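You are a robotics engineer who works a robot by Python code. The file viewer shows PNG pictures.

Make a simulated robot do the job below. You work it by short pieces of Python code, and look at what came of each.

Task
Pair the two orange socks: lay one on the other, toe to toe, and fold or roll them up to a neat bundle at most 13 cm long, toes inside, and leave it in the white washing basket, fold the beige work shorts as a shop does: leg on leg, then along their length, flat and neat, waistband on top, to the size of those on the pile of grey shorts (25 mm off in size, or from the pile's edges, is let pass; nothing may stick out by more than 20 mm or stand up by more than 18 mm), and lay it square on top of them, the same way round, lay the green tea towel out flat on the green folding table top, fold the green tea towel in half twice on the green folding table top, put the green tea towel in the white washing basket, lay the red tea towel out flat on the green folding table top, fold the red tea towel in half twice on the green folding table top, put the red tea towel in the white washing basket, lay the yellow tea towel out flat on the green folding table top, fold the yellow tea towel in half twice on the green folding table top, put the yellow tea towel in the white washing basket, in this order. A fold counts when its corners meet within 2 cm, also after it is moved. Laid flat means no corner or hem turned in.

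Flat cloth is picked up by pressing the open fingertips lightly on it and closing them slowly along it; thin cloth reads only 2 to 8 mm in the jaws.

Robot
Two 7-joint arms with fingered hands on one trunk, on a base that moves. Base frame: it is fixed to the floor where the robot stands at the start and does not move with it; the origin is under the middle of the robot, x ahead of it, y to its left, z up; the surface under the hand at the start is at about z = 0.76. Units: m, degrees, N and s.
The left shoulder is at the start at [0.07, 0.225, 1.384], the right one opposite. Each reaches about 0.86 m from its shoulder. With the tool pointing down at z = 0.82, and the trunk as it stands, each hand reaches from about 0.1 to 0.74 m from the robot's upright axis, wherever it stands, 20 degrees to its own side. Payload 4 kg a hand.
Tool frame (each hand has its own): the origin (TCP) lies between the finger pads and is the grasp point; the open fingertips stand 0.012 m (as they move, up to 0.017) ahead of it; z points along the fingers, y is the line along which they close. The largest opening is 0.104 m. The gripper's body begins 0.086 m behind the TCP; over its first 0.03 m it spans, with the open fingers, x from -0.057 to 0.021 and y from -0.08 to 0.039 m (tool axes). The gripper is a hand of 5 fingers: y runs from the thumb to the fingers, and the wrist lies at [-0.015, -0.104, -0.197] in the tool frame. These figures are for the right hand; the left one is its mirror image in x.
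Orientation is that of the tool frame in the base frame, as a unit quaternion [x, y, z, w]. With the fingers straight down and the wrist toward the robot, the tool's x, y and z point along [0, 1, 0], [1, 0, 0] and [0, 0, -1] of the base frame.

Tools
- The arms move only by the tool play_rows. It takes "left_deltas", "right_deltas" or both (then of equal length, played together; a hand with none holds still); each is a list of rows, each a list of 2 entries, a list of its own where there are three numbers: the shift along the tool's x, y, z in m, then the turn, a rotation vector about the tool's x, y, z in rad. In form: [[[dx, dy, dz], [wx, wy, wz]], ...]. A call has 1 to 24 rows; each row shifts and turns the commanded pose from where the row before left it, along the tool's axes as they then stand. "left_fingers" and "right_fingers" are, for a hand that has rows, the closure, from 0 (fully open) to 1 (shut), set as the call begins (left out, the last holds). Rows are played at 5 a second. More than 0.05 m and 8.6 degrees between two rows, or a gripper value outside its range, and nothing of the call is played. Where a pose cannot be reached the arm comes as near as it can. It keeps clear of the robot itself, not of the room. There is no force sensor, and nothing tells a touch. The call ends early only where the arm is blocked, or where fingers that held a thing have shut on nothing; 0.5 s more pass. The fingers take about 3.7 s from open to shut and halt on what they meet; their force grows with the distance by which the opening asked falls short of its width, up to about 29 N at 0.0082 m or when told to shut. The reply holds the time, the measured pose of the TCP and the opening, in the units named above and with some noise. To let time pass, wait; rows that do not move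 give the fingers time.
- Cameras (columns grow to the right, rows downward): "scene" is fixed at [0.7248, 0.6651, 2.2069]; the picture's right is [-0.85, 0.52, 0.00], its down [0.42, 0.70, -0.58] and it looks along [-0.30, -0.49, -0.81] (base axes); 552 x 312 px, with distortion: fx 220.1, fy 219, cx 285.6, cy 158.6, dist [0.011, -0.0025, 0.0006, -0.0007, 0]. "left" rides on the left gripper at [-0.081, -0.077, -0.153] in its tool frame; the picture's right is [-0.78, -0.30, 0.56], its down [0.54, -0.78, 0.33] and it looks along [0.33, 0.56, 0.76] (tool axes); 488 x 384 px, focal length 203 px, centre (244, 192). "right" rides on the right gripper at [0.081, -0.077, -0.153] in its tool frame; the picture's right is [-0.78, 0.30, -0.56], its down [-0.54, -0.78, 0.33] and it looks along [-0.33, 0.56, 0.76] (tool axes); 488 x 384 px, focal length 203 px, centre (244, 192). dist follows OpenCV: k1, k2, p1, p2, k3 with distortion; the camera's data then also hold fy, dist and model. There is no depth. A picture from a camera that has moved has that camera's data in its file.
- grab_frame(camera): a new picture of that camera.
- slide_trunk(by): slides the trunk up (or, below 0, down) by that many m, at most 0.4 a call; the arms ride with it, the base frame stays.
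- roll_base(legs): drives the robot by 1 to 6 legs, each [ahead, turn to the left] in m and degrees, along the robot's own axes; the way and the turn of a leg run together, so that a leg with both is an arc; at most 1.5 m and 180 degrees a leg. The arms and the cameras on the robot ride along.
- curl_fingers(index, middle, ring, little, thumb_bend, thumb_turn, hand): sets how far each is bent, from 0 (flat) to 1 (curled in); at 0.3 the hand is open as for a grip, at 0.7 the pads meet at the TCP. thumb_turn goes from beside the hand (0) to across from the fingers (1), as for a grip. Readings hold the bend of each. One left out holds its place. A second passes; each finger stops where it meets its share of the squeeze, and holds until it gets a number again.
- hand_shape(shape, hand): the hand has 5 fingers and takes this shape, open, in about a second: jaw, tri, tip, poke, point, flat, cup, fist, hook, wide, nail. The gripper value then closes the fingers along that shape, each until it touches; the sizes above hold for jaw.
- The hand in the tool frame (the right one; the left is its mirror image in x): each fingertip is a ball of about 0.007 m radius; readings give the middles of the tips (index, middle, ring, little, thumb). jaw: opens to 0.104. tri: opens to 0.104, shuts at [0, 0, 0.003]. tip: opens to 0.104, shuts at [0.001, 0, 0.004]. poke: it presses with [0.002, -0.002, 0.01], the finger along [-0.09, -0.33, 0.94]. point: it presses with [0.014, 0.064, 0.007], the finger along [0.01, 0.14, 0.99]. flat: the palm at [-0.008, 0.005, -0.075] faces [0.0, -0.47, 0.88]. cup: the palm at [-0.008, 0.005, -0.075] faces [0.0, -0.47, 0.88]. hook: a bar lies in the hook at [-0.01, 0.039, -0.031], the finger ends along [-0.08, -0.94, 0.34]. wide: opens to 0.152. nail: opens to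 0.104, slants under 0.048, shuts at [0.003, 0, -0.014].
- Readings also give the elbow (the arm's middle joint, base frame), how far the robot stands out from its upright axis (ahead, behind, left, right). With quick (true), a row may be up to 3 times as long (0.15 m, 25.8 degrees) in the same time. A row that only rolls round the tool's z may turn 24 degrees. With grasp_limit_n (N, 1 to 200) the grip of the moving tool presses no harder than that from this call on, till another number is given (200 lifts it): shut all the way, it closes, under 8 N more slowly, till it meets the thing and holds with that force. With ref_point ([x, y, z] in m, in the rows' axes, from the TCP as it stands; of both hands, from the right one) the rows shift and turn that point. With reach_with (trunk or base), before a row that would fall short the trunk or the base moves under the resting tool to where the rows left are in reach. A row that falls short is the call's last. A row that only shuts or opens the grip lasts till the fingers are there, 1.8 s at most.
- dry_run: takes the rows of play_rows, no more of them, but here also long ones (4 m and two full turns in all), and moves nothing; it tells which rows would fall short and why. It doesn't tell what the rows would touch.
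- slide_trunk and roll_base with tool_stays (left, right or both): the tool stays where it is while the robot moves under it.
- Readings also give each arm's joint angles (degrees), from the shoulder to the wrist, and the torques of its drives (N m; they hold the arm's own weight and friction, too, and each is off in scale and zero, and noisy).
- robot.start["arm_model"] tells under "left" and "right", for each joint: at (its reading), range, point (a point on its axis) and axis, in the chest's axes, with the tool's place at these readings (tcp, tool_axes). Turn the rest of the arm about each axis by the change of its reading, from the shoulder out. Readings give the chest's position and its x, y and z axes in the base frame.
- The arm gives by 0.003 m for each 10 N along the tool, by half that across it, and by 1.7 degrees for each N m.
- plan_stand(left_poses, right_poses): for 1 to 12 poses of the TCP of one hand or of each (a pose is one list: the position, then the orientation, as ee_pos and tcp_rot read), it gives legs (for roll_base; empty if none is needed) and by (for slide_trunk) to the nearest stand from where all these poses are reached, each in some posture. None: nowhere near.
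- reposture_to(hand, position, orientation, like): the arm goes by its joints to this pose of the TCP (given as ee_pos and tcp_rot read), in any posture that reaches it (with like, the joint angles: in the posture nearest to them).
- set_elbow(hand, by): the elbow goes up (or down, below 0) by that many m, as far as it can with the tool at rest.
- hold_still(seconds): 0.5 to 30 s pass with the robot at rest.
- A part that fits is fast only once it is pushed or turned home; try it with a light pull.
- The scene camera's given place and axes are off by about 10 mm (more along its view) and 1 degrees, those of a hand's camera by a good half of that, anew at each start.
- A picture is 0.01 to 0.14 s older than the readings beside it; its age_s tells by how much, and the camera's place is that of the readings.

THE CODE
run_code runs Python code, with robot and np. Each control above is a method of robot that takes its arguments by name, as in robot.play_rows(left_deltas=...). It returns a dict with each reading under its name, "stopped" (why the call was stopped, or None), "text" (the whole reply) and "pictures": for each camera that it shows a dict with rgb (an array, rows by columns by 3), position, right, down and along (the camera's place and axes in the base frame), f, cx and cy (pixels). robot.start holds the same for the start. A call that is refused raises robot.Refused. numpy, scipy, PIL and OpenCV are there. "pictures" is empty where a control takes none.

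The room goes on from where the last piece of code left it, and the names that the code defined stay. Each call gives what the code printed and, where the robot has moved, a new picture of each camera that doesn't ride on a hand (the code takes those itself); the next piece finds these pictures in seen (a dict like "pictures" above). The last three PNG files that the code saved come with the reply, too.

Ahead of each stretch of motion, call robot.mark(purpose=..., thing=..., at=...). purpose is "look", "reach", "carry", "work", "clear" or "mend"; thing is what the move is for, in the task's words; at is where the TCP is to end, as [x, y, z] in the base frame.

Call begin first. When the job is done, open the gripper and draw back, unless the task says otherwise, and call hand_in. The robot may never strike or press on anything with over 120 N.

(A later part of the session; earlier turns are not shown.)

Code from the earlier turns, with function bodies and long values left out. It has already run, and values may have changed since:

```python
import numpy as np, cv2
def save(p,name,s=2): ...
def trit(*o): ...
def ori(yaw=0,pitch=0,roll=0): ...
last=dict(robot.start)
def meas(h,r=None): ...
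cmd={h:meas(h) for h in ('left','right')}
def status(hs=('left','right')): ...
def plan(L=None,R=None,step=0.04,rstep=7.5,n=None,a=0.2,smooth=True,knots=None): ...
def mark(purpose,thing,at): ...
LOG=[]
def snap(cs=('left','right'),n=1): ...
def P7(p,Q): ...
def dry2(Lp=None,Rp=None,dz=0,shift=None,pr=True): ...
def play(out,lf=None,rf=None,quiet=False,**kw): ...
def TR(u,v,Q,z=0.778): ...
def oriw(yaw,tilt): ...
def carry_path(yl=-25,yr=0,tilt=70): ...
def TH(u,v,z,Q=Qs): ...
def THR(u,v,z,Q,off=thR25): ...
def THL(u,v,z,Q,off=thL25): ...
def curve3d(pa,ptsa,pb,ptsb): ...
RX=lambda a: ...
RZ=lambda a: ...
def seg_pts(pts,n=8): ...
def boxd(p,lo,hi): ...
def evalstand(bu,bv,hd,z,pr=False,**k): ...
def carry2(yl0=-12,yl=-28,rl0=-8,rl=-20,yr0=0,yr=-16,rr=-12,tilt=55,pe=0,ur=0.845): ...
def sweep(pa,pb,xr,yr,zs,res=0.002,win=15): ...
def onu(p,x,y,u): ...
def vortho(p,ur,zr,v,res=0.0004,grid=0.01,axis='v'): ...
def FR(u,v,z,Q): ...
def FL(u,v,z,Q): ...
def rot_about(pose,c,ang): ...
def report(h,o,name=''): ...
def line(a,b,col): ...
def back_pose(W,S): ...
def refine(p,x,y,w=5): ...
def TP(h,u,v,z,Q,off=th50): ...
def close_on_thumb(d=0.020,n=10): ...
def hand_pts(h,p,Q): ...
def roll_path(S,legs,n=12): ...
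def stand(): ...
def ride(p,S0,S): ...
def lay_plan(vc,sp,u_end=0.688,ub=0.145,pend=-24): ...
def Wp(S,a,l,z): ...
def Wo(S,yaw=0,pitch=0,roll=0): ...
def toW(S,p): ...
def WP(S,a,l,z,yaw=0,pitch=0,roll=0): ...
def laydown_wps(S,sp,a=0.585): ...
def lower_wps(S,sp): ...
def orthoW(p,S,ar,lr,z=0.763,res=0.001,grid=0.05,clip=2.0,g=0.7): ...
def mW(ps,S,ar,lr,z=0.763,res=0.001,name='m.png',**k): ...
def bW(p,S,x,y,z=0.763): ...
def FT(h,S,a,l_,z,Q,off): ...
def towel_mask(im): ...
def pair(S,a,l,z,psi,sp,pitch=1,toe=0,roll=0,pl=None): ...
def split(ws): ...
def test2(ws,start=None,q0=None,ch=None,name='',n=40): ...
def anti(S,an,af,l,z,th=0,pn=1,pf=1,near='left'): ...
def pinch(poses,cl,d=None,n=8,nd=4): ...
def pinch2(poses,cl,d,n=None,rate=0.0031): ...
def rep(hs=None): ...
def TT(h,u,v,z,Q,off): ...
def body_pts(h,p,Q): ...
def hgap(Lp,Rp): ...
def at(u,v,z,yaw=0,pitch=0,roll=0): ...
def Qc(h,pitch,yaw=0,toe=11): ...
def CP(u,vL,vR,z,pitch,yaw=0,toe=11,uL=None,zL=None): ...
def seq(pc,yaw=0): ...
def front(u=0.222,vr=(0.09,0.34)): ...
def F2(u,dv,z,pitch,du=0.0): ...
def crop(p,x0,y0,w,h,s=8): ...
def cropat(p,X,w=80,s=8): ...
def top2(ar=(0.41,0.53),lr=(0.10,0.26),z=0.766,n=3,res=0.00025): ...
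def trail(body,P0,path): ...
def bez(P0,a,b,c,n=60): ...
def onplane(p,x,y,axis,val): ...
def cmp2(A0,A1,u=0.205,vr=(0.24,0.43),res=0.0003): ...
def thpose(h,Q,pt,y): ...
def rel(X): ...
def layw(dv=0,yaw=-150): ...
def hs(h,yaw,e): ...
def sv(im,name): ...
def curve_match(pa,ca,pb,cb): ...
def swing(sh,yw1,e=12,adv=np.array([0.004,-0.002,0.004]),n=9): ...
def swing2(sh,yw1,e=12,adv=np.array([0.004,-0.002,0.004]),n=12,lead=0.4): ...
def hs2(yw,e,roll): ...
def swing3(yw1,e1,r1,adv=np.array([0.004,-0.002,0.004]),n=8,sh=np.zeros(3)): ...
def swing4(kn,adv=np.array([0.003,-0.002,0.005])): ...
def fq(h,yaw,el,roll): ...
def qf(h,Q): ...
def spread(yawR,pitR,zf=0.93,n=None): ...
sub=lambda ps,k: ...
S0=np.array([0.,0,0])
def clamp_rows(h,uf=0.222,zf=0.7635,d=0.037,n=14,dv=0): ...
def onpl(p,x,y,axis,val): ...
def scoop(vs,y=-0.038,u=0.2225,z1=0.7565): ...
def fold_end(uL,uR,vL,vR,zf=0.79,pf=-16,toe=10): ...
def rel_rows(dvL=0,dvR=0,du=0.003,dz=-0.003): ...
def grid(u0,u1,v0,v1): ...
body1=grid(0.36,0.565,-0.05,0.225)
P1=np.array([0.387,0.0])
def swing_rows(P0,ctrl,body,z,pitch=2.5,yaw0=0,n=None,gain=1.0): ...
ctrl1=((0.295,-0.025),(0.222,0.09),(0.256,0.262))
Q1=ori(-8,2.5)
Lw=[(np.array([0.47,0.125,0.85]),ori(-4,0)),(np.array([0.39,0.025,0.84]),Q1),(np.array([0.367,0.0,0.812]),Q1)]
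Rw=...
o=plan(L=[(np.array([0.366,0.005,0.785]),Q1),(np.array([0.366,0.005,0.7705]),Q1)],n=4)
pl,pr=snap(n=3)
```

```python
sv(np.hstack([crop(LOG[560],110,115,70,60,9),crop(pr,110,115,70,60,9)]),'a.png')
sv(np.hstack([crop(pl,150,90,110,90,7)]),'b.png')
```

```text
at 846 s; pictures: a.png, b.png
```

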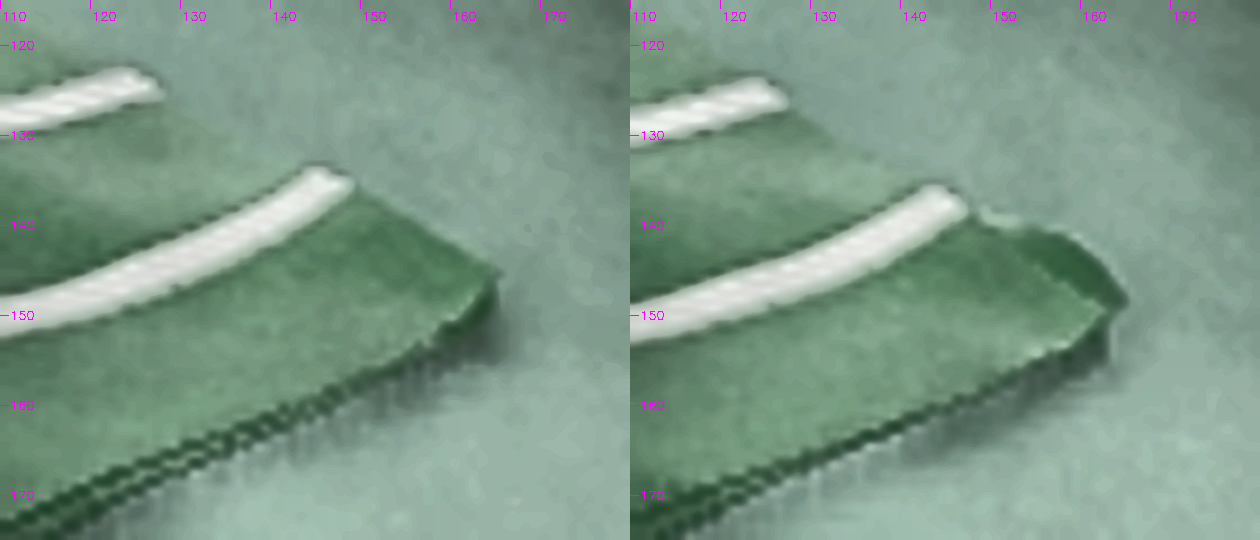

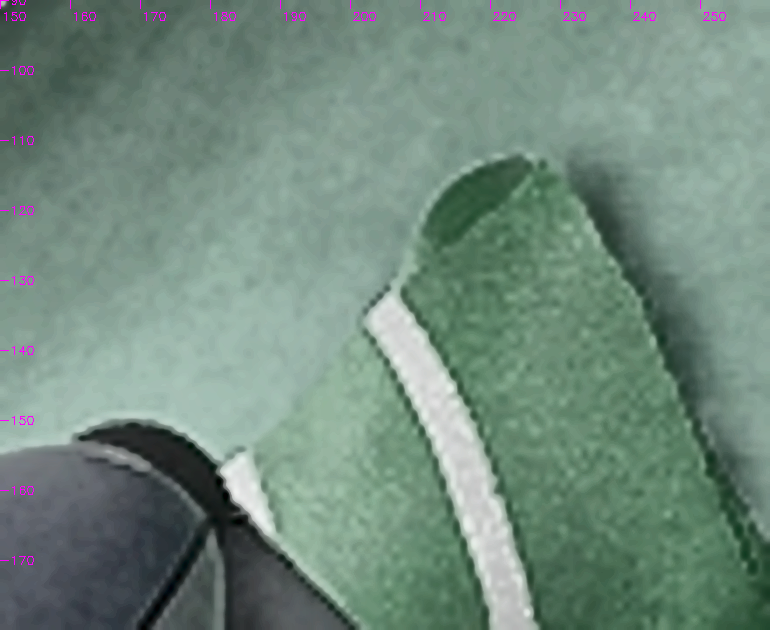

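```python
P1=cmd['left'][0][:2].copy()
ctrl1=((0.295,-0.022),(0.222,0.09),(0.253,0.262))
W,th=swing_rows(P1,ctrl1,grid(0.375,0.563,-0.045,0.228),0.7785,yaw0=-8,gain=0.95); print(th)
W=[(cmd['left'][0]+[0,0,0.008],Q1)]+W
o=plan(L=W,step=0.02,rstep=6)
print(len(o['left']))
mark('work','green tea towel',W[-1][0])
if dry2(o['left']): play(o)
pl,pr=snap(n=3); ps,=snap(['scene'],n=6)
mW([pl,pr,ps],S0,(0.16,0.55),(0.02,0.38),res=0.0009)
```

```text
-83.79728293020382
23
   every row is in reach
left T [0.2521 0.2616 0.779 ] ypr [-91.9   2.8   0. ] err mm [-0.9 -0.4  0.5] gap 0.0 elbow [0.231 0.535 1.235] q [84.3, 24.8, -146.4, 95.3, 29.8, 8.8, 34.5]
 t 851.0 base [-0.0864, 0.2037, -13.5] chest [-0.1359  0.1764  1.2817] stopped None
at 851 s; pictures: scene, m.png
```

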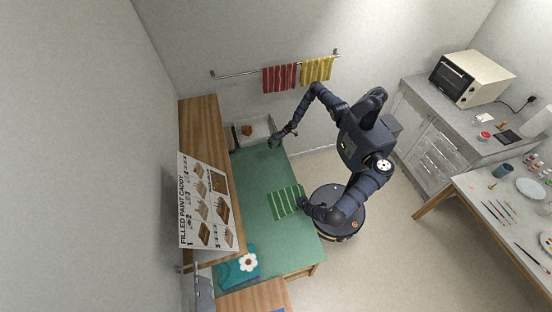

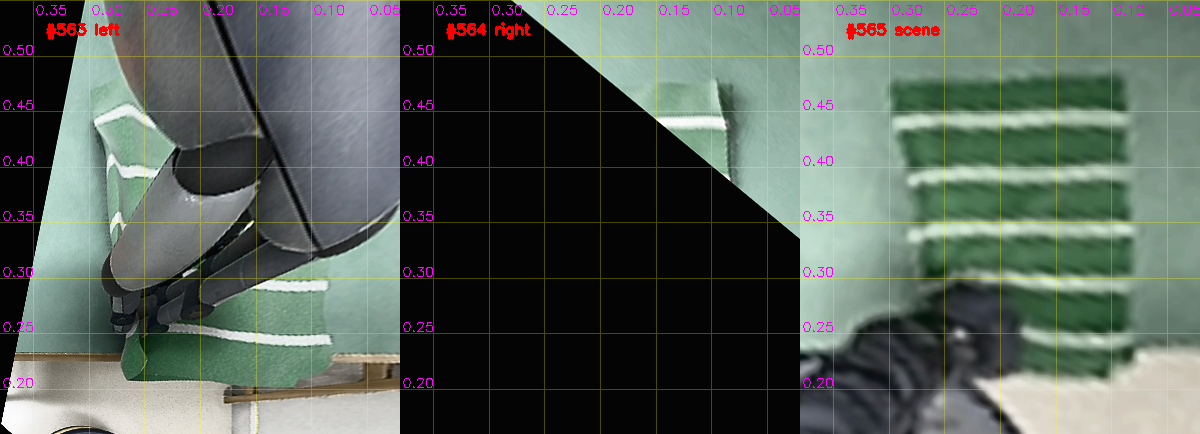

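```python
p,Q=cmd['left']
mark('clear','green tea towel',p+[0,0.02,0.04])
play(plan(L=[(p+[0,0,-0.004],Q)],n=1),quiet=True)
pinch2({'left':cmd['left']},{'left':0.62},{'left':-0.018},n=7)
p,Q=cmd['left']
Lw=[(p+[0,0.004,0.02],Q),(np.array([0.225,0.30,0.835]),ori(-62,18)),(np.array([0.195,0.285,0.82]),Qc('left',42,-22,10)),(np.array([0.185,0.268,0.79]),Qc('left',58,0,14))]
pR,QR=cmd['right']
Rw=[(pR+[-0.01,0.03,0],QR),(np.array([0.25,-0.07,0.85]),Qc('right',38,3,12)),(np.array([0.20,0.05,0.82]),Qc('right',52,0,14)),(np.array([0.185,0.105,0.79]),Qc('right',58,0,14))]
o=plan(L=Lw,R=Rw,step=0.035,rstep=8.2,knots=[0,0.1,0.42,0.75,1])
print(len(o['left']),hgap(o['left'],o['right']))
pl,pr=snap(n=2); save(pl,'a.png',2)
dry2(o['left'],o['right'])
```

```text
20 0.037147180440643024
   every row is in reach
at 853 s; pictures: scene, a.png
```

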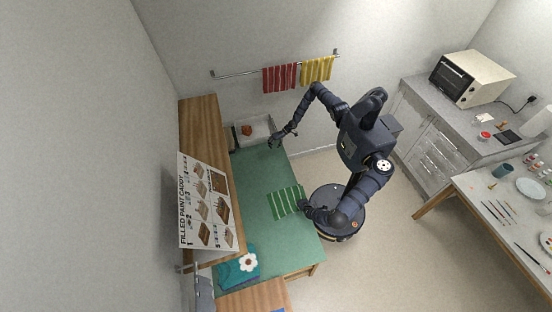

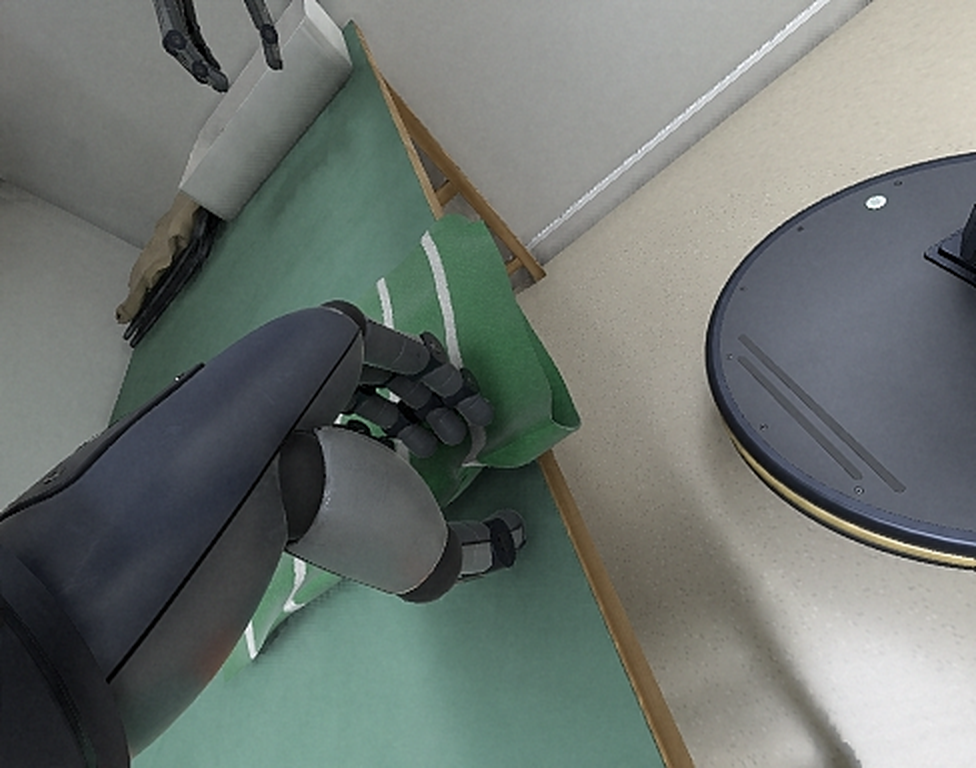

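```python
mark('reach','green tea towel',[0.222,0.105,0.765])
play(o,lf=0.36,rf=0.36)
pl,pr=snap(n=3); save(pl,'a.png',2); save(pr,'b.png',2)
ps,=snap(['scene'],n=6); mW([ps],S0,(0.16,0.55),(0.02,0.38),res=0.0009)
```

```text
left T [0.1843 0.2684 0.7905] ypr [ -0.3  57.8 -13.8] err mm [-0.7  0.4  0.5] gap 0.067 elbow [-0.257  0.369  1.011] q [-38.5, -4.9, -7.2, 89.1, -14.7, 44.0, 10.4]
right T [0.1846 0.105  0.7892] ypr [ 0.7 58.2 13.3] err mm [-0.4  0.  -0.8] gap 0.0648 elbow [-0.119 -0.189  0.986] q [-12.6, 28.4, -65.2, 87.6, -114.2, -67.2, 136.8]
 t 857.9 base [-0.0864, 0.2037, -13.5] chest [-0.136   0.1765  1.28  ] stopped None
at 858 s; pictures: scene, a.png, b.png, m.png
```

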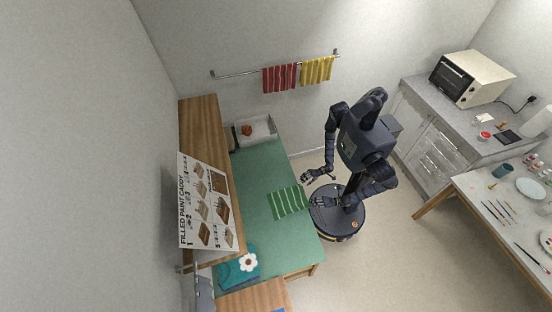

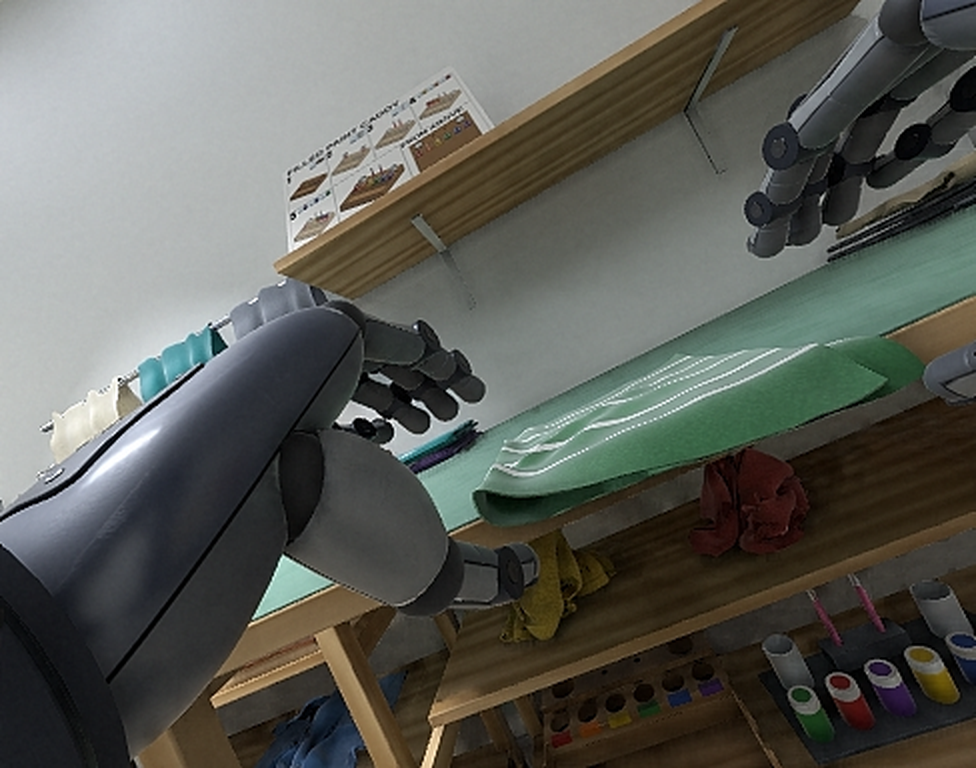

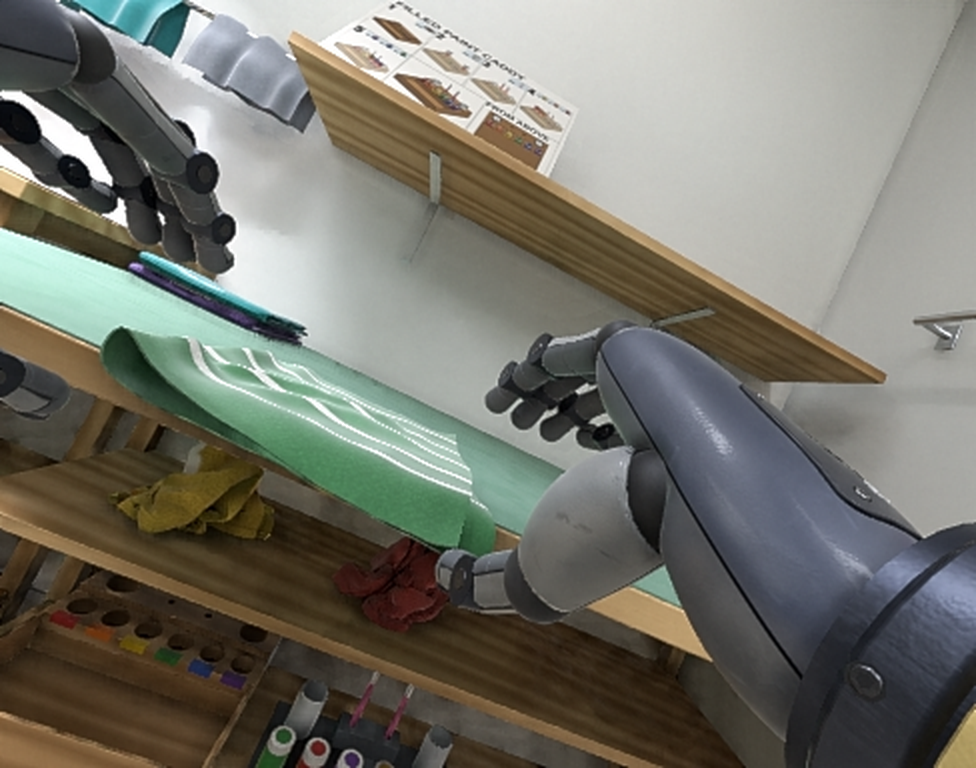

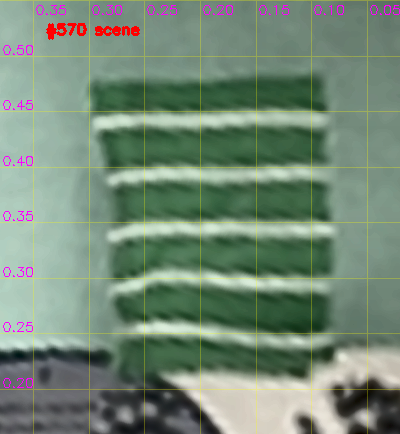

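```python
pl,pr=snap(n=5)
sv(np.hstack([crop(pl,400,155,70,55,10),crop(pr,200,235,70,55,10)]),'a.png')
sv(np.hstack([crop(pl,225,215,70,55,10),crop(pr,40,155,70,55,10)]),'b.png')
```

```text
at 858 s; pictures: a.png, b.png
```

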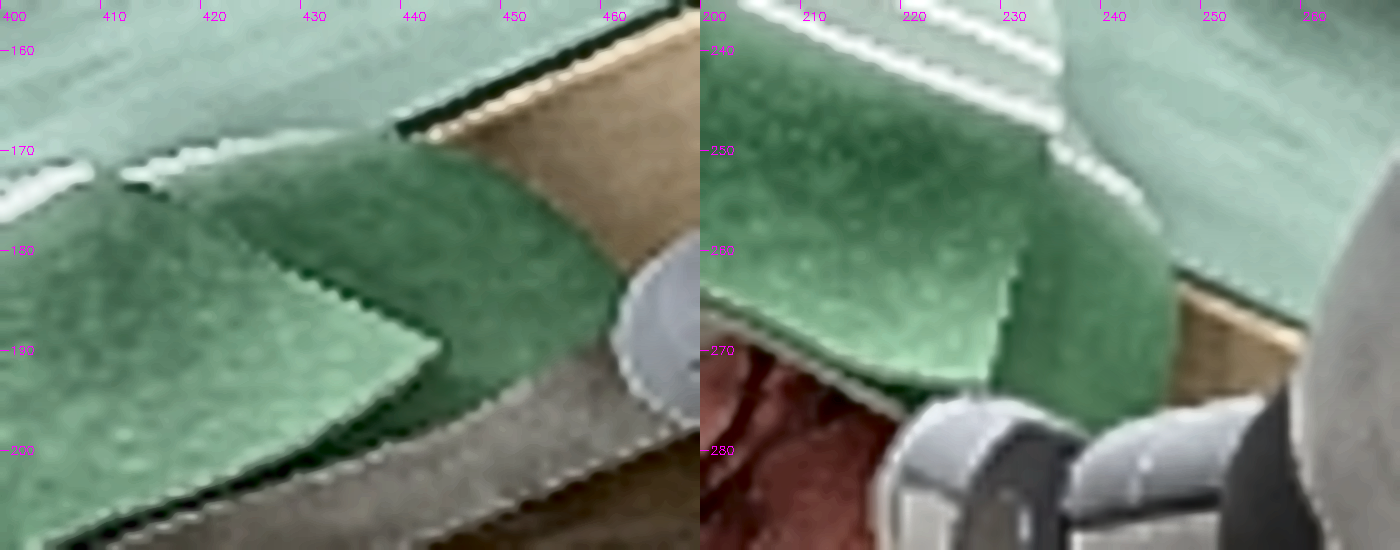

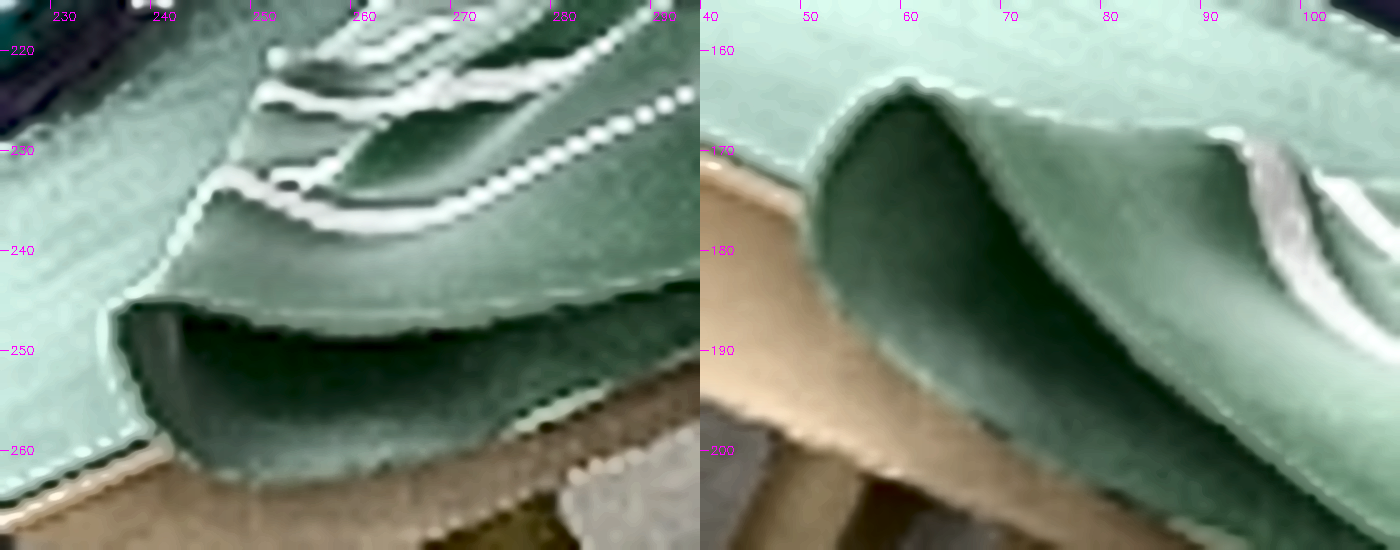

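```python
for k,(a,b) in {'top corner':((444,189.5),(229,273)),'top stripe end':((409.5,172),(236,247)),'bot stripe end':((432,168.5),(244,255)),'bot hem at edge':((446,170),(247.5,262)),'loop top':((238,245),(60,163)),'loop side':((236,250),(50.5,177))}.items():
    print(k,*trit((pl,*a),(pr,*b)))
print(onpl(pr,247.5,262,0,0.231),onpl(pl,446,170,0,0.231))
print('bottom corner',onpl(pl,464,186,0,0.218),onpl(pr,247,277,0,0.22))
print('bottom edge left',[onpl(pl,x,y,0,0.208).round(4).tolist() for x,y in ((250,263),(270,260),(285,254))])
```

```text
top corner [0.215  0.095  0.7449] [0.0014, 0.0014]
top stripe end [0.2525 0.092  0.7639] [0.0008, 0.0008]
bot stripe end [0.2341 0.0835 0.7627] [0.0001, 0.0001]
bot hem at edge [0.2276 0.0781 0.7582] [0.0004, 0.0004]
loop top [0.2126 0.284  0.7759] [0.0021, 0.0021]
loop side [0.2146 0.2876 0.766 ] [0.0079, 0.0079]
[0.231  0.077  0.7578] [0.231  0.0757 0.7568]
bottom corner [0.218  0.0782 0.7412] [0.22   0.0735 0.7456]
bottom edge left [[0.208, 0.2798, 0.7582], [0.208, 0.2607, 0.7531], [0.208, 0.2452, 0.7526]]
at 858 s; pictures: none, as the robot has not moved
```

```python
QL14,QR14=Qc('left',58,0,14),Qc('right',58,0,14)
ft=np.array(last['right_fingertips']); print(ft)
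mid=ft[1]
def FP(h,Q,pt,off): return (np.array(pt)-Q@np.array(off),Q)
tb={h:np.array(last[h+'_joint torques']) for h in cmd}
Rw=[(np.array([0.197,0.12,0.757]),QR14),FP('right',QR14,[0.249,0.116,0.778],mid),FP('right',QR14,[0.252,0.116,0.7685],mid)]
yl=last['left_fingertips'][4][1]
Lw=[(np.array([0.195,0.266,0.765]),QL14),thpose('left',QL14,[0.208,0.263,0.722],yl),thpose('left',QL14,[0.219,0.263,0.7265],yl)]
o=plan(L=Lw,R=Rw,n=7,knots=[0,0.38,0.75,1])
print(hgap(o['left'],o['right']))
mark('work','green tea towel',Rw[-1][0]+[0,-0.016,0])
ok=dry2(o['left'],o['right'])
```

```text
[[ 0.006   0.0405  0.0036]
 [-0.0112  0.0388  0.004 ]
 [-0.0268  0.0408  0.0006]
 [-0.0418  0.0415 -0.0126]
 [-0.0006 -0.0419  0.0033]]
0.01638699422112284
   every row is in reach
at 858 s; pictures: scene
```

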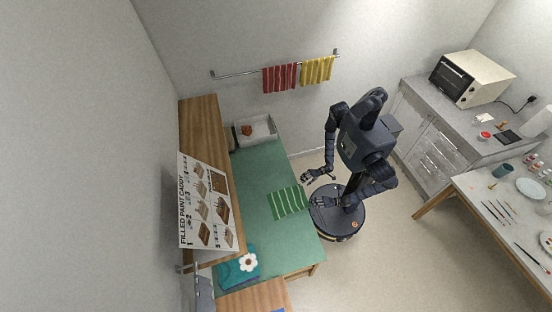

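```python
Lw=[(np.array([0.19,0.280,0.775]),QL14),(np.array([0.20,0.284,0.762]),QL14),(np.array([0.21,0.284,0.758]),QL14)]
o=plan(L=Lw,R=Rw,n=7,knots=[0,0.38,0.75,1])
print(hgap(o['left'],o['right']))
if dry2(o['left'],o['right']):
    play(o,quiet=True); rep(['right'])
    pl,pr=snap(n=3); pl_a,pr_a=pl,pr
    o=plan(R=[(cmd['right'][0]+[0,-0.017,-0.0005],QR14)],n=4)
    play(o,quiet=True); rep(['right'])
pl,pr=snap(n=3)
sv(np.hstack([crop(pr_a,200,170,110,80,6),crop(pr,200,170,110,80,6)]),'a.png')
sv(np.hstack([crop(pl_a,378,100,110,100,6),crop(pl,378,100,110,100,6)]),'b.png'); save(pl,'c.png',2)
```

```text
0.03688718912152737
   every row is in reach
right F [ 3.2  1.6 -1.5] dz mm -0.5 [[0.2485, 0.1323, 0.7719], [0.2515, 0.1157, 0.7682], [0.2062, 0.1253, 0.7012]]
right F [ 4.8  1.5 -2.6] dz mm -0.2 [[0.248, 0.1156, 0.7717], [0.251, 0.099, 0.768], [0.2057, 0.1085, 0.701]]
at 861 s; pictures: scene, a.png, b.png, c.png
```

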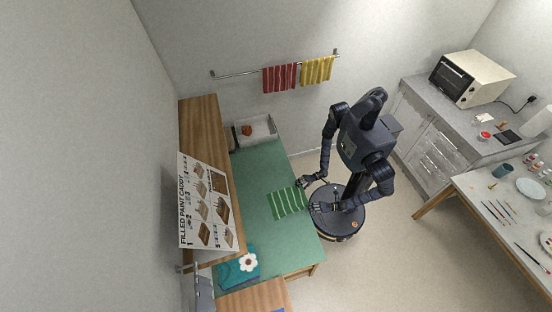

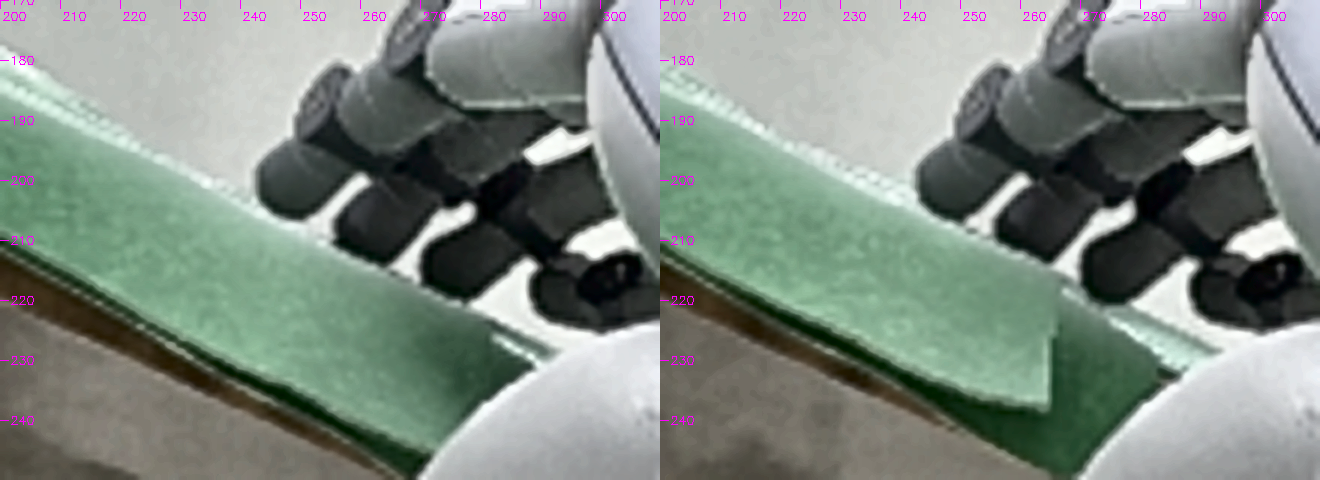

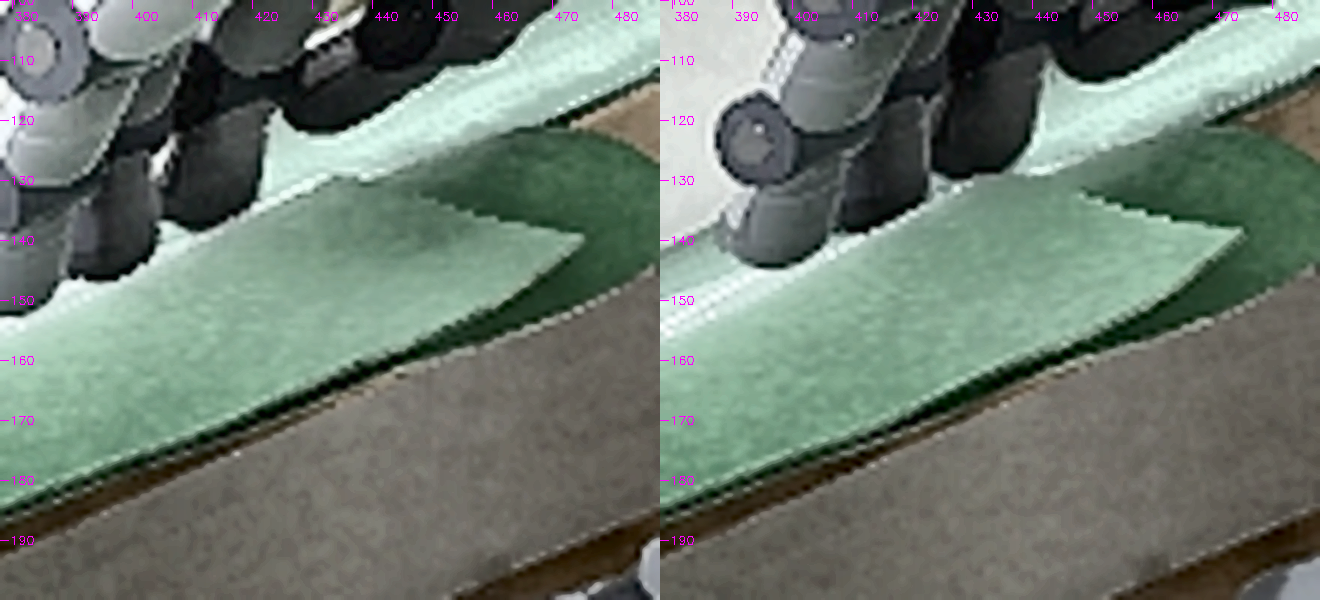

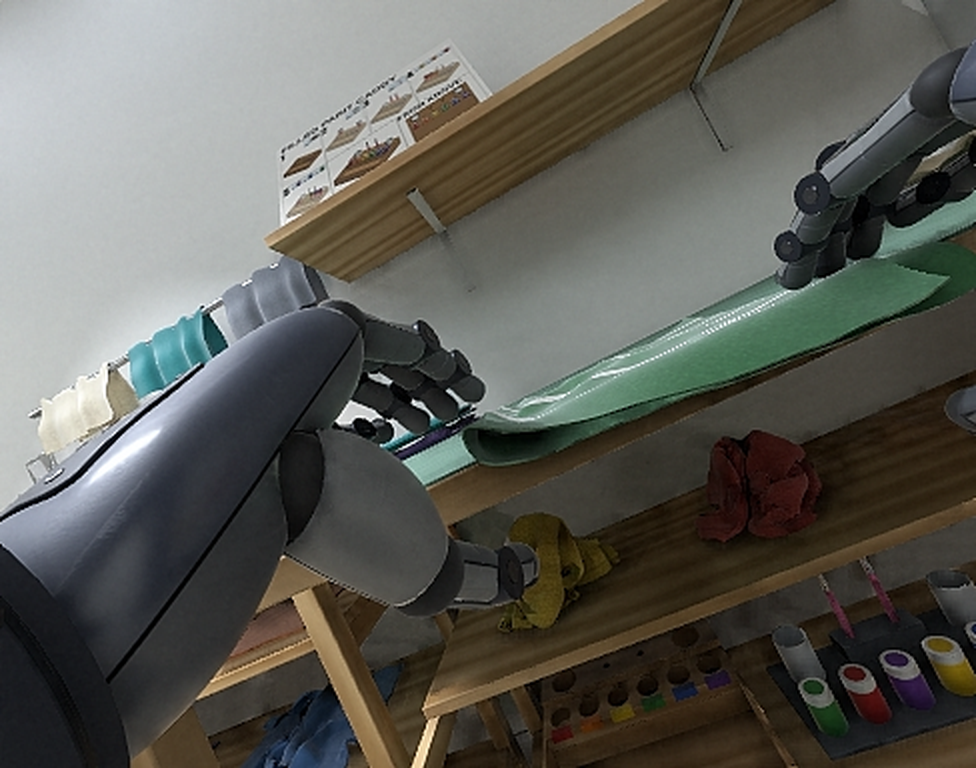

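```python
mark('mend','green tea towel',cmd['right'][0])
p=cmd['right'][0]
o=plan(R=[(p+[0,0.009,0.003],QR14),(p+[0,0.016,0.001],QR14),(p+[0,0.016,-0.0035],QR14)],n=4,knots=[0,0.3,0.62,1])
play(o,quiet=True); rep(['right'])
if (meas('right')[0]-cmd['right'][0])[2]>0.0003:
    play(plan(R=[(cmd['right'][0]+[0,-0.017,0],QR14)],n=4),quiet=True); rep(['right'])
pl_a,pr_a=pl,pr
pl,pr=snap(n=3)
sv(np.hstack([crop(pr_a,200,170,110,80,6),crop(pr,200,170,110,80,6)]),'a.png')
sv(np.hstack([crop(pl_a,378,100,110,100,6),crop(pl,378,100,110,100,6)]),'b.png')
```

```text
right F [ 6.   3.2 -6.6] dz mm 0.3 [[0.2478, 0.1312, 0.7688], [0.2522, 0.115, 0.7662], [0.2058, 0.1243, 0.6979]]
right F [ 4.3  0.1 -7.3] dz mm 0.5 [[0.2482, 0.1153, 0.769], [0.2522, 0.0999, 0.7676], [0.2061, 0.1081, 0.6982]]
at 863 s; pictures: scene, a.png, b.png
```

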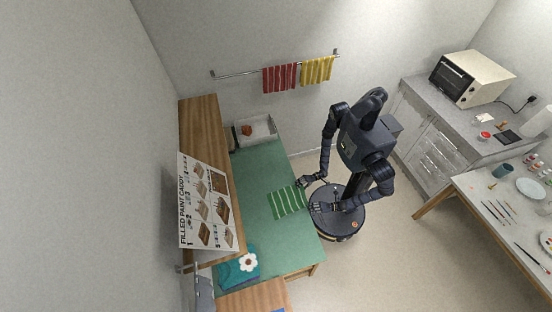

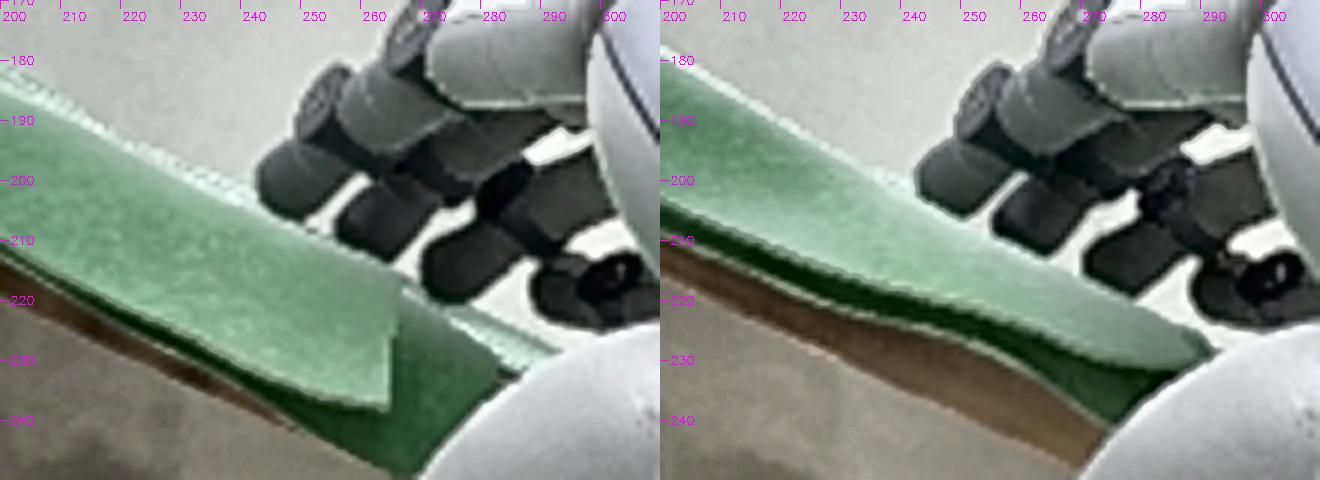

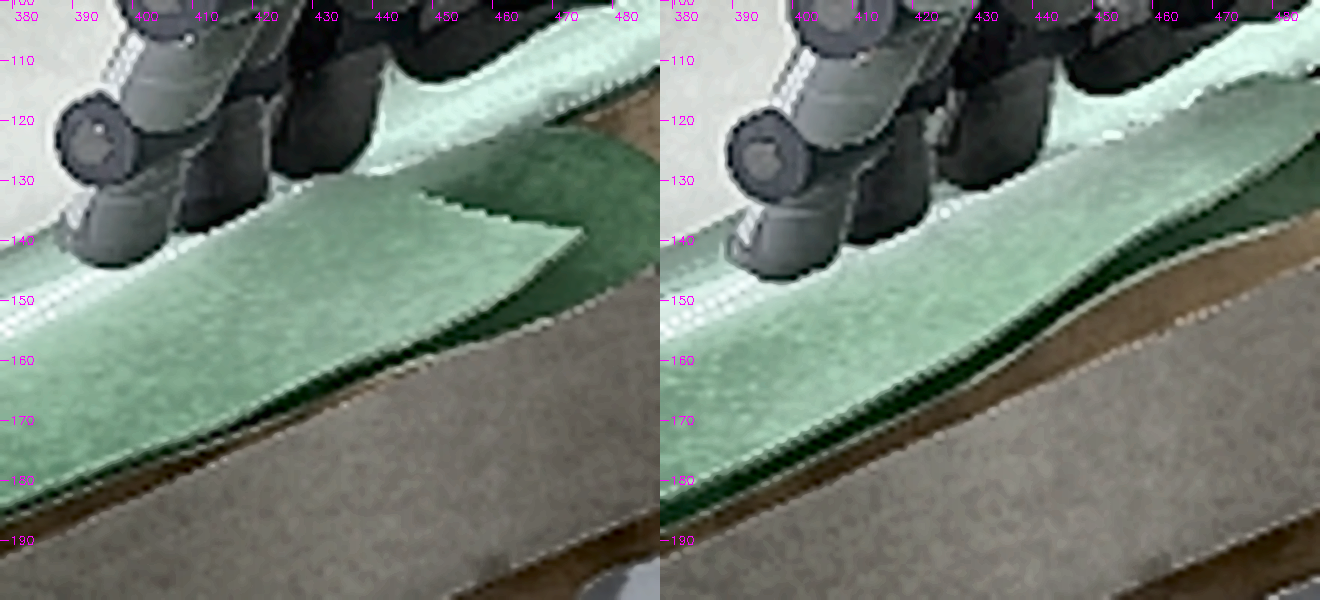

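```python
p=cmd['right'][0]; yr=last['right_fingertips'][4][1]
Rw=[(p+[0,0,0.008],QR14),thpose('right',QR14,[0.213,0.101,0.718],yr),thpose('right',QR14,[0.2205,0.098,0.7265],yr)]
Lw=[(np.array([0.217,0.282,0.757]),QL14),thpose('left',QL14,[0.212,0.268,0.722],yl),thpose('left',QL14,[0.2205,0.262,0.7275],yl)]
o=plan(L=Lw,R=Rw,n=5,knots=[0,0.25,0.7,1])
print(hgap(o['left'],o['right']))
mark('reach','green tea towel',[0.223,0.098,0.767])
if dry2(o['left'],o['right']): play(o,quiet=True)
pl,pr=snap(n=4)
sv(np.hstack([crop(pr,190,200,110,90,6),crop(pl,378,130,110,90,6)]),'a.png'); save(pl,'b.png',2)
```

```text
0.03960755935561855
   every row is in reach
at 865 s; pictures: scene, a.png, b.png
```

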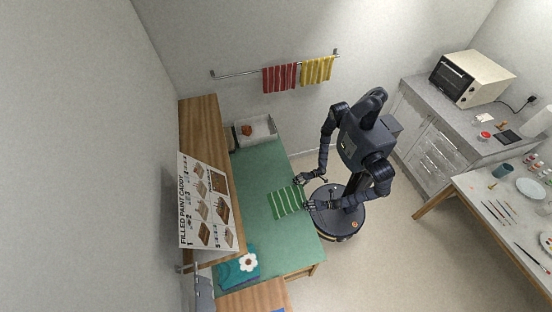

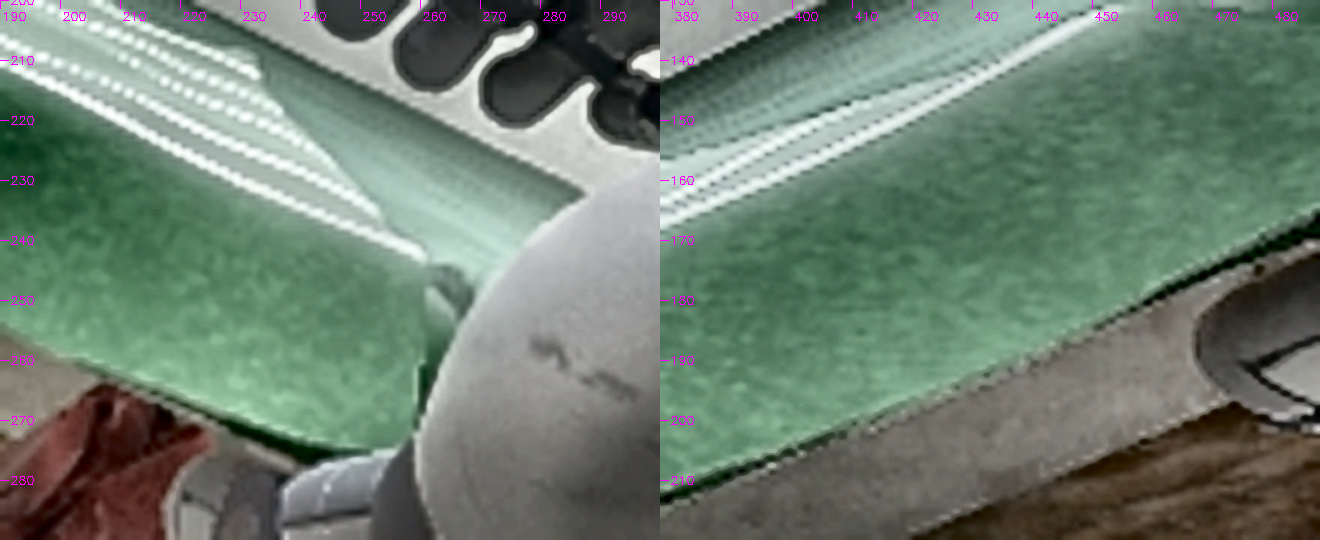

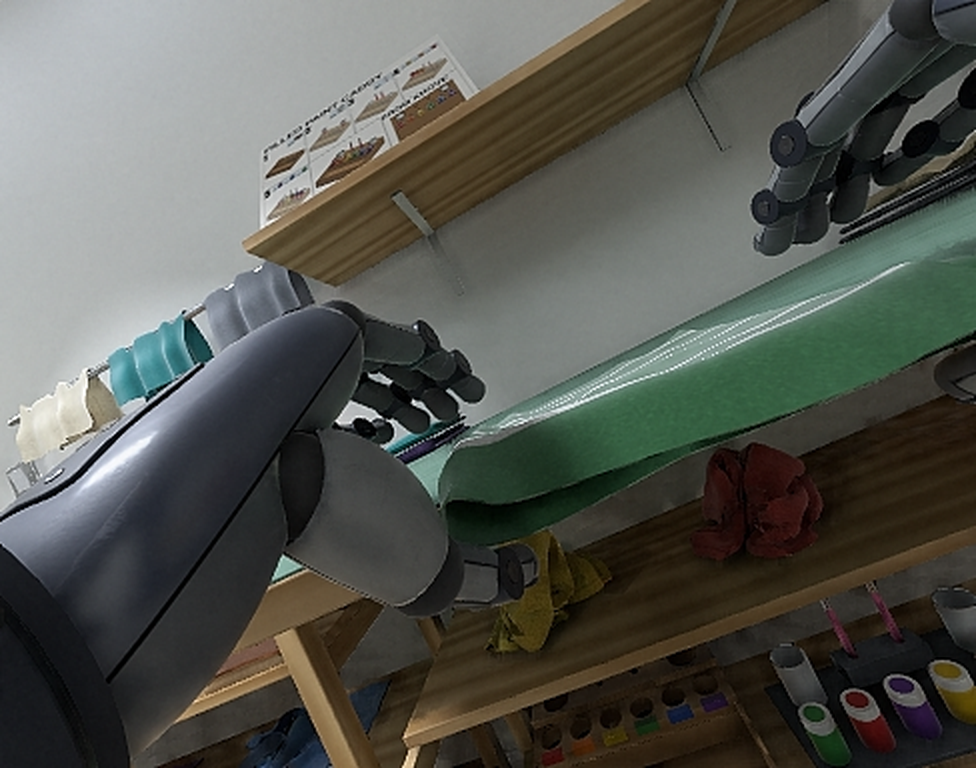

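```python
print(onpl(pr,260.5,247,0,0.235),onpl(pr,266,252,0,0.231))
W={h:[thpose(h,Q,[0.2235,v,0.730],y),thpose(h,Q,[0.2230,v,0.742],y),thpose(h,Q,[0.2215,v,0.7555],y)] for h,Q,v,y in (('left',QL14,0.262,yl),('right',QR14,0.098,yr))}
o=plan(L=W['left'],R=W['right'],n=6,smooth=False,knots=[0,0.2,0.6,1])
if dry2(o['left'],o['right']): play(o,quiet=True)
rep()
pl,pr=snap(n=3); sv(np.hstack([crop(pl,190,210,130,100,6),crop(pr,170,210,130,100,6)]),'a.png')
```

```text
[0.235  0.0802 0.7621] [0.231  0.0751 0.7609]
   every row is in reach
left F [ 5.8 -0.4 -1.5] dz mm 0.4 [[0.2638, 0.2549, 0.8255], [0.2671, 0.2728, 0.8228], [0.2208, 0.2617, 0.7558]]
right F [ 1.4 -1.2  1.3] dz mm -0.1 [[0.2642, 0.1038, 0.8258], [0.2684, 0.0873, 0.8237], [0.2219, 0.0968, 0.7551]]
at 866 s; pictures: scene, a.png
```

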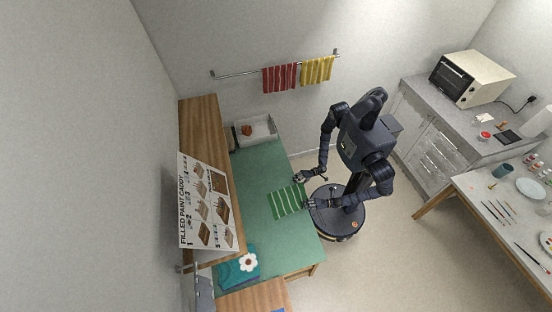

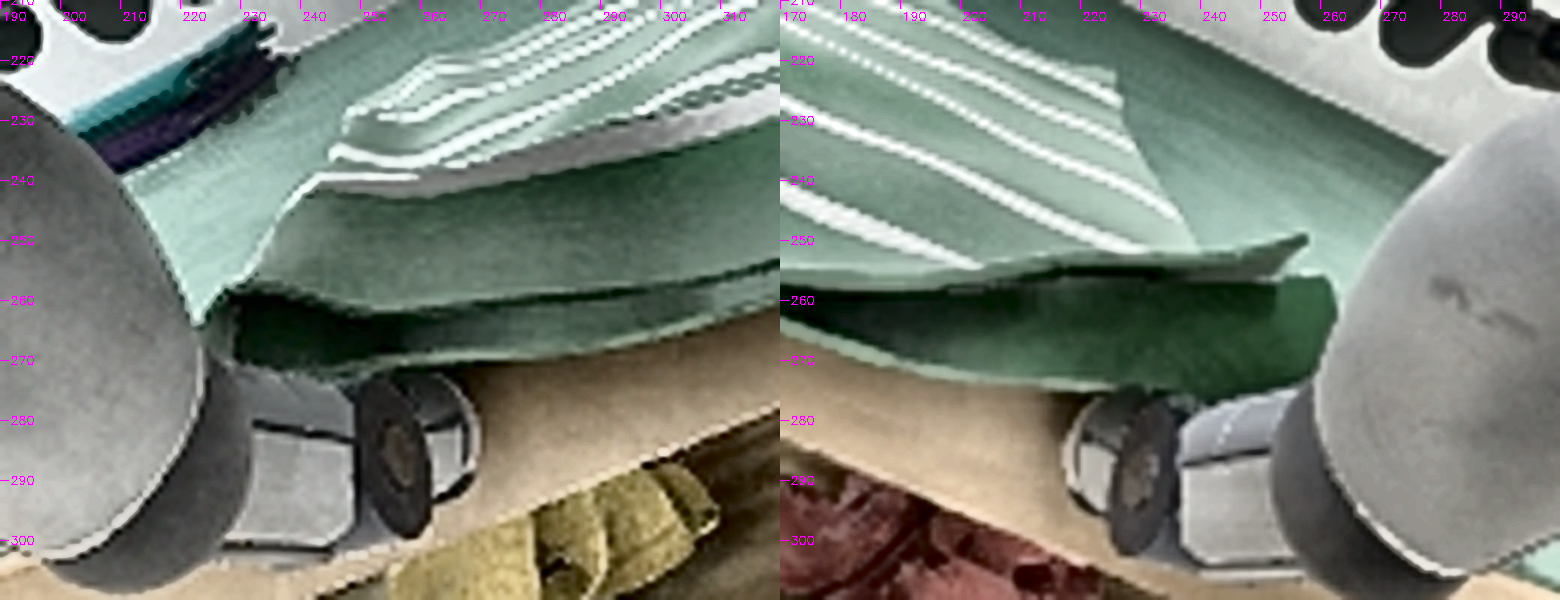

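```python
print(cmd['left'][0],cmd['right'][0])
pinch2({h:cmd[h] for h in cmd},{'left':1.0,'right':1.0},{'left':-0.031,'right':-0.031},n=14)
status()
for h in cmd: print(np.array(last[h+'_fingertips']))
pl,pr=snap(n=3); sv(np.hstack([crop(pl,190,190,110,90,6),crop(pr,190,190,110,90,6)]),'a.png'); save(pl,'b.png',2); save(pr,'c.png',2)
```

```text
[0.2411 0.2627 0.7924] [0.2412 0.0973 0.7926]
left T [0.2237 0.2631 0.7681] ypr [ -0.2  58.1 -13.9] err mm [-1.   0.4  2. ] gap 0.0 elbow [-0.214  0.392  0.984] q [-29.4, -0.6, -13.1, 80.6, -2.2, 43.9, 2.1]
right T [0.2241 0.097  0.7678] ypr [ 0.7 58.5 13.2] err mm [-0.7 -0.3  1.5] gap 0.0 elbow [-0.09  -0.18   0.979] q [-7.1, 26.6, -65.1, 80.4, -113.0, -66.1, 141.7]
 t 869.3 base [-0.0864, 0.2037, -13.5] chest [-0.1365  0.1764  1.2804] stopped None
[[-0.0074  0.0051  0.005 ]
 [ 0.0107  0.0062  0.0048]
 [ 0.0284  0.0008  0.0004]
 [ 0.0437  0.0024 -0.0118]
 [ 0.0003 -0.0105  0.0037]]
[[ 0.0074  0.0053  0.0044]
 [-0.0121  0.0047  0.0051]
 [-0.0275  0.0009  0.0006]
 [-0.0433  0.0429 -0.0125]
 [ 0.     -0.0102  0.0029]]
at 869 s; pictures: scene, a.png, b.png, c.png
```

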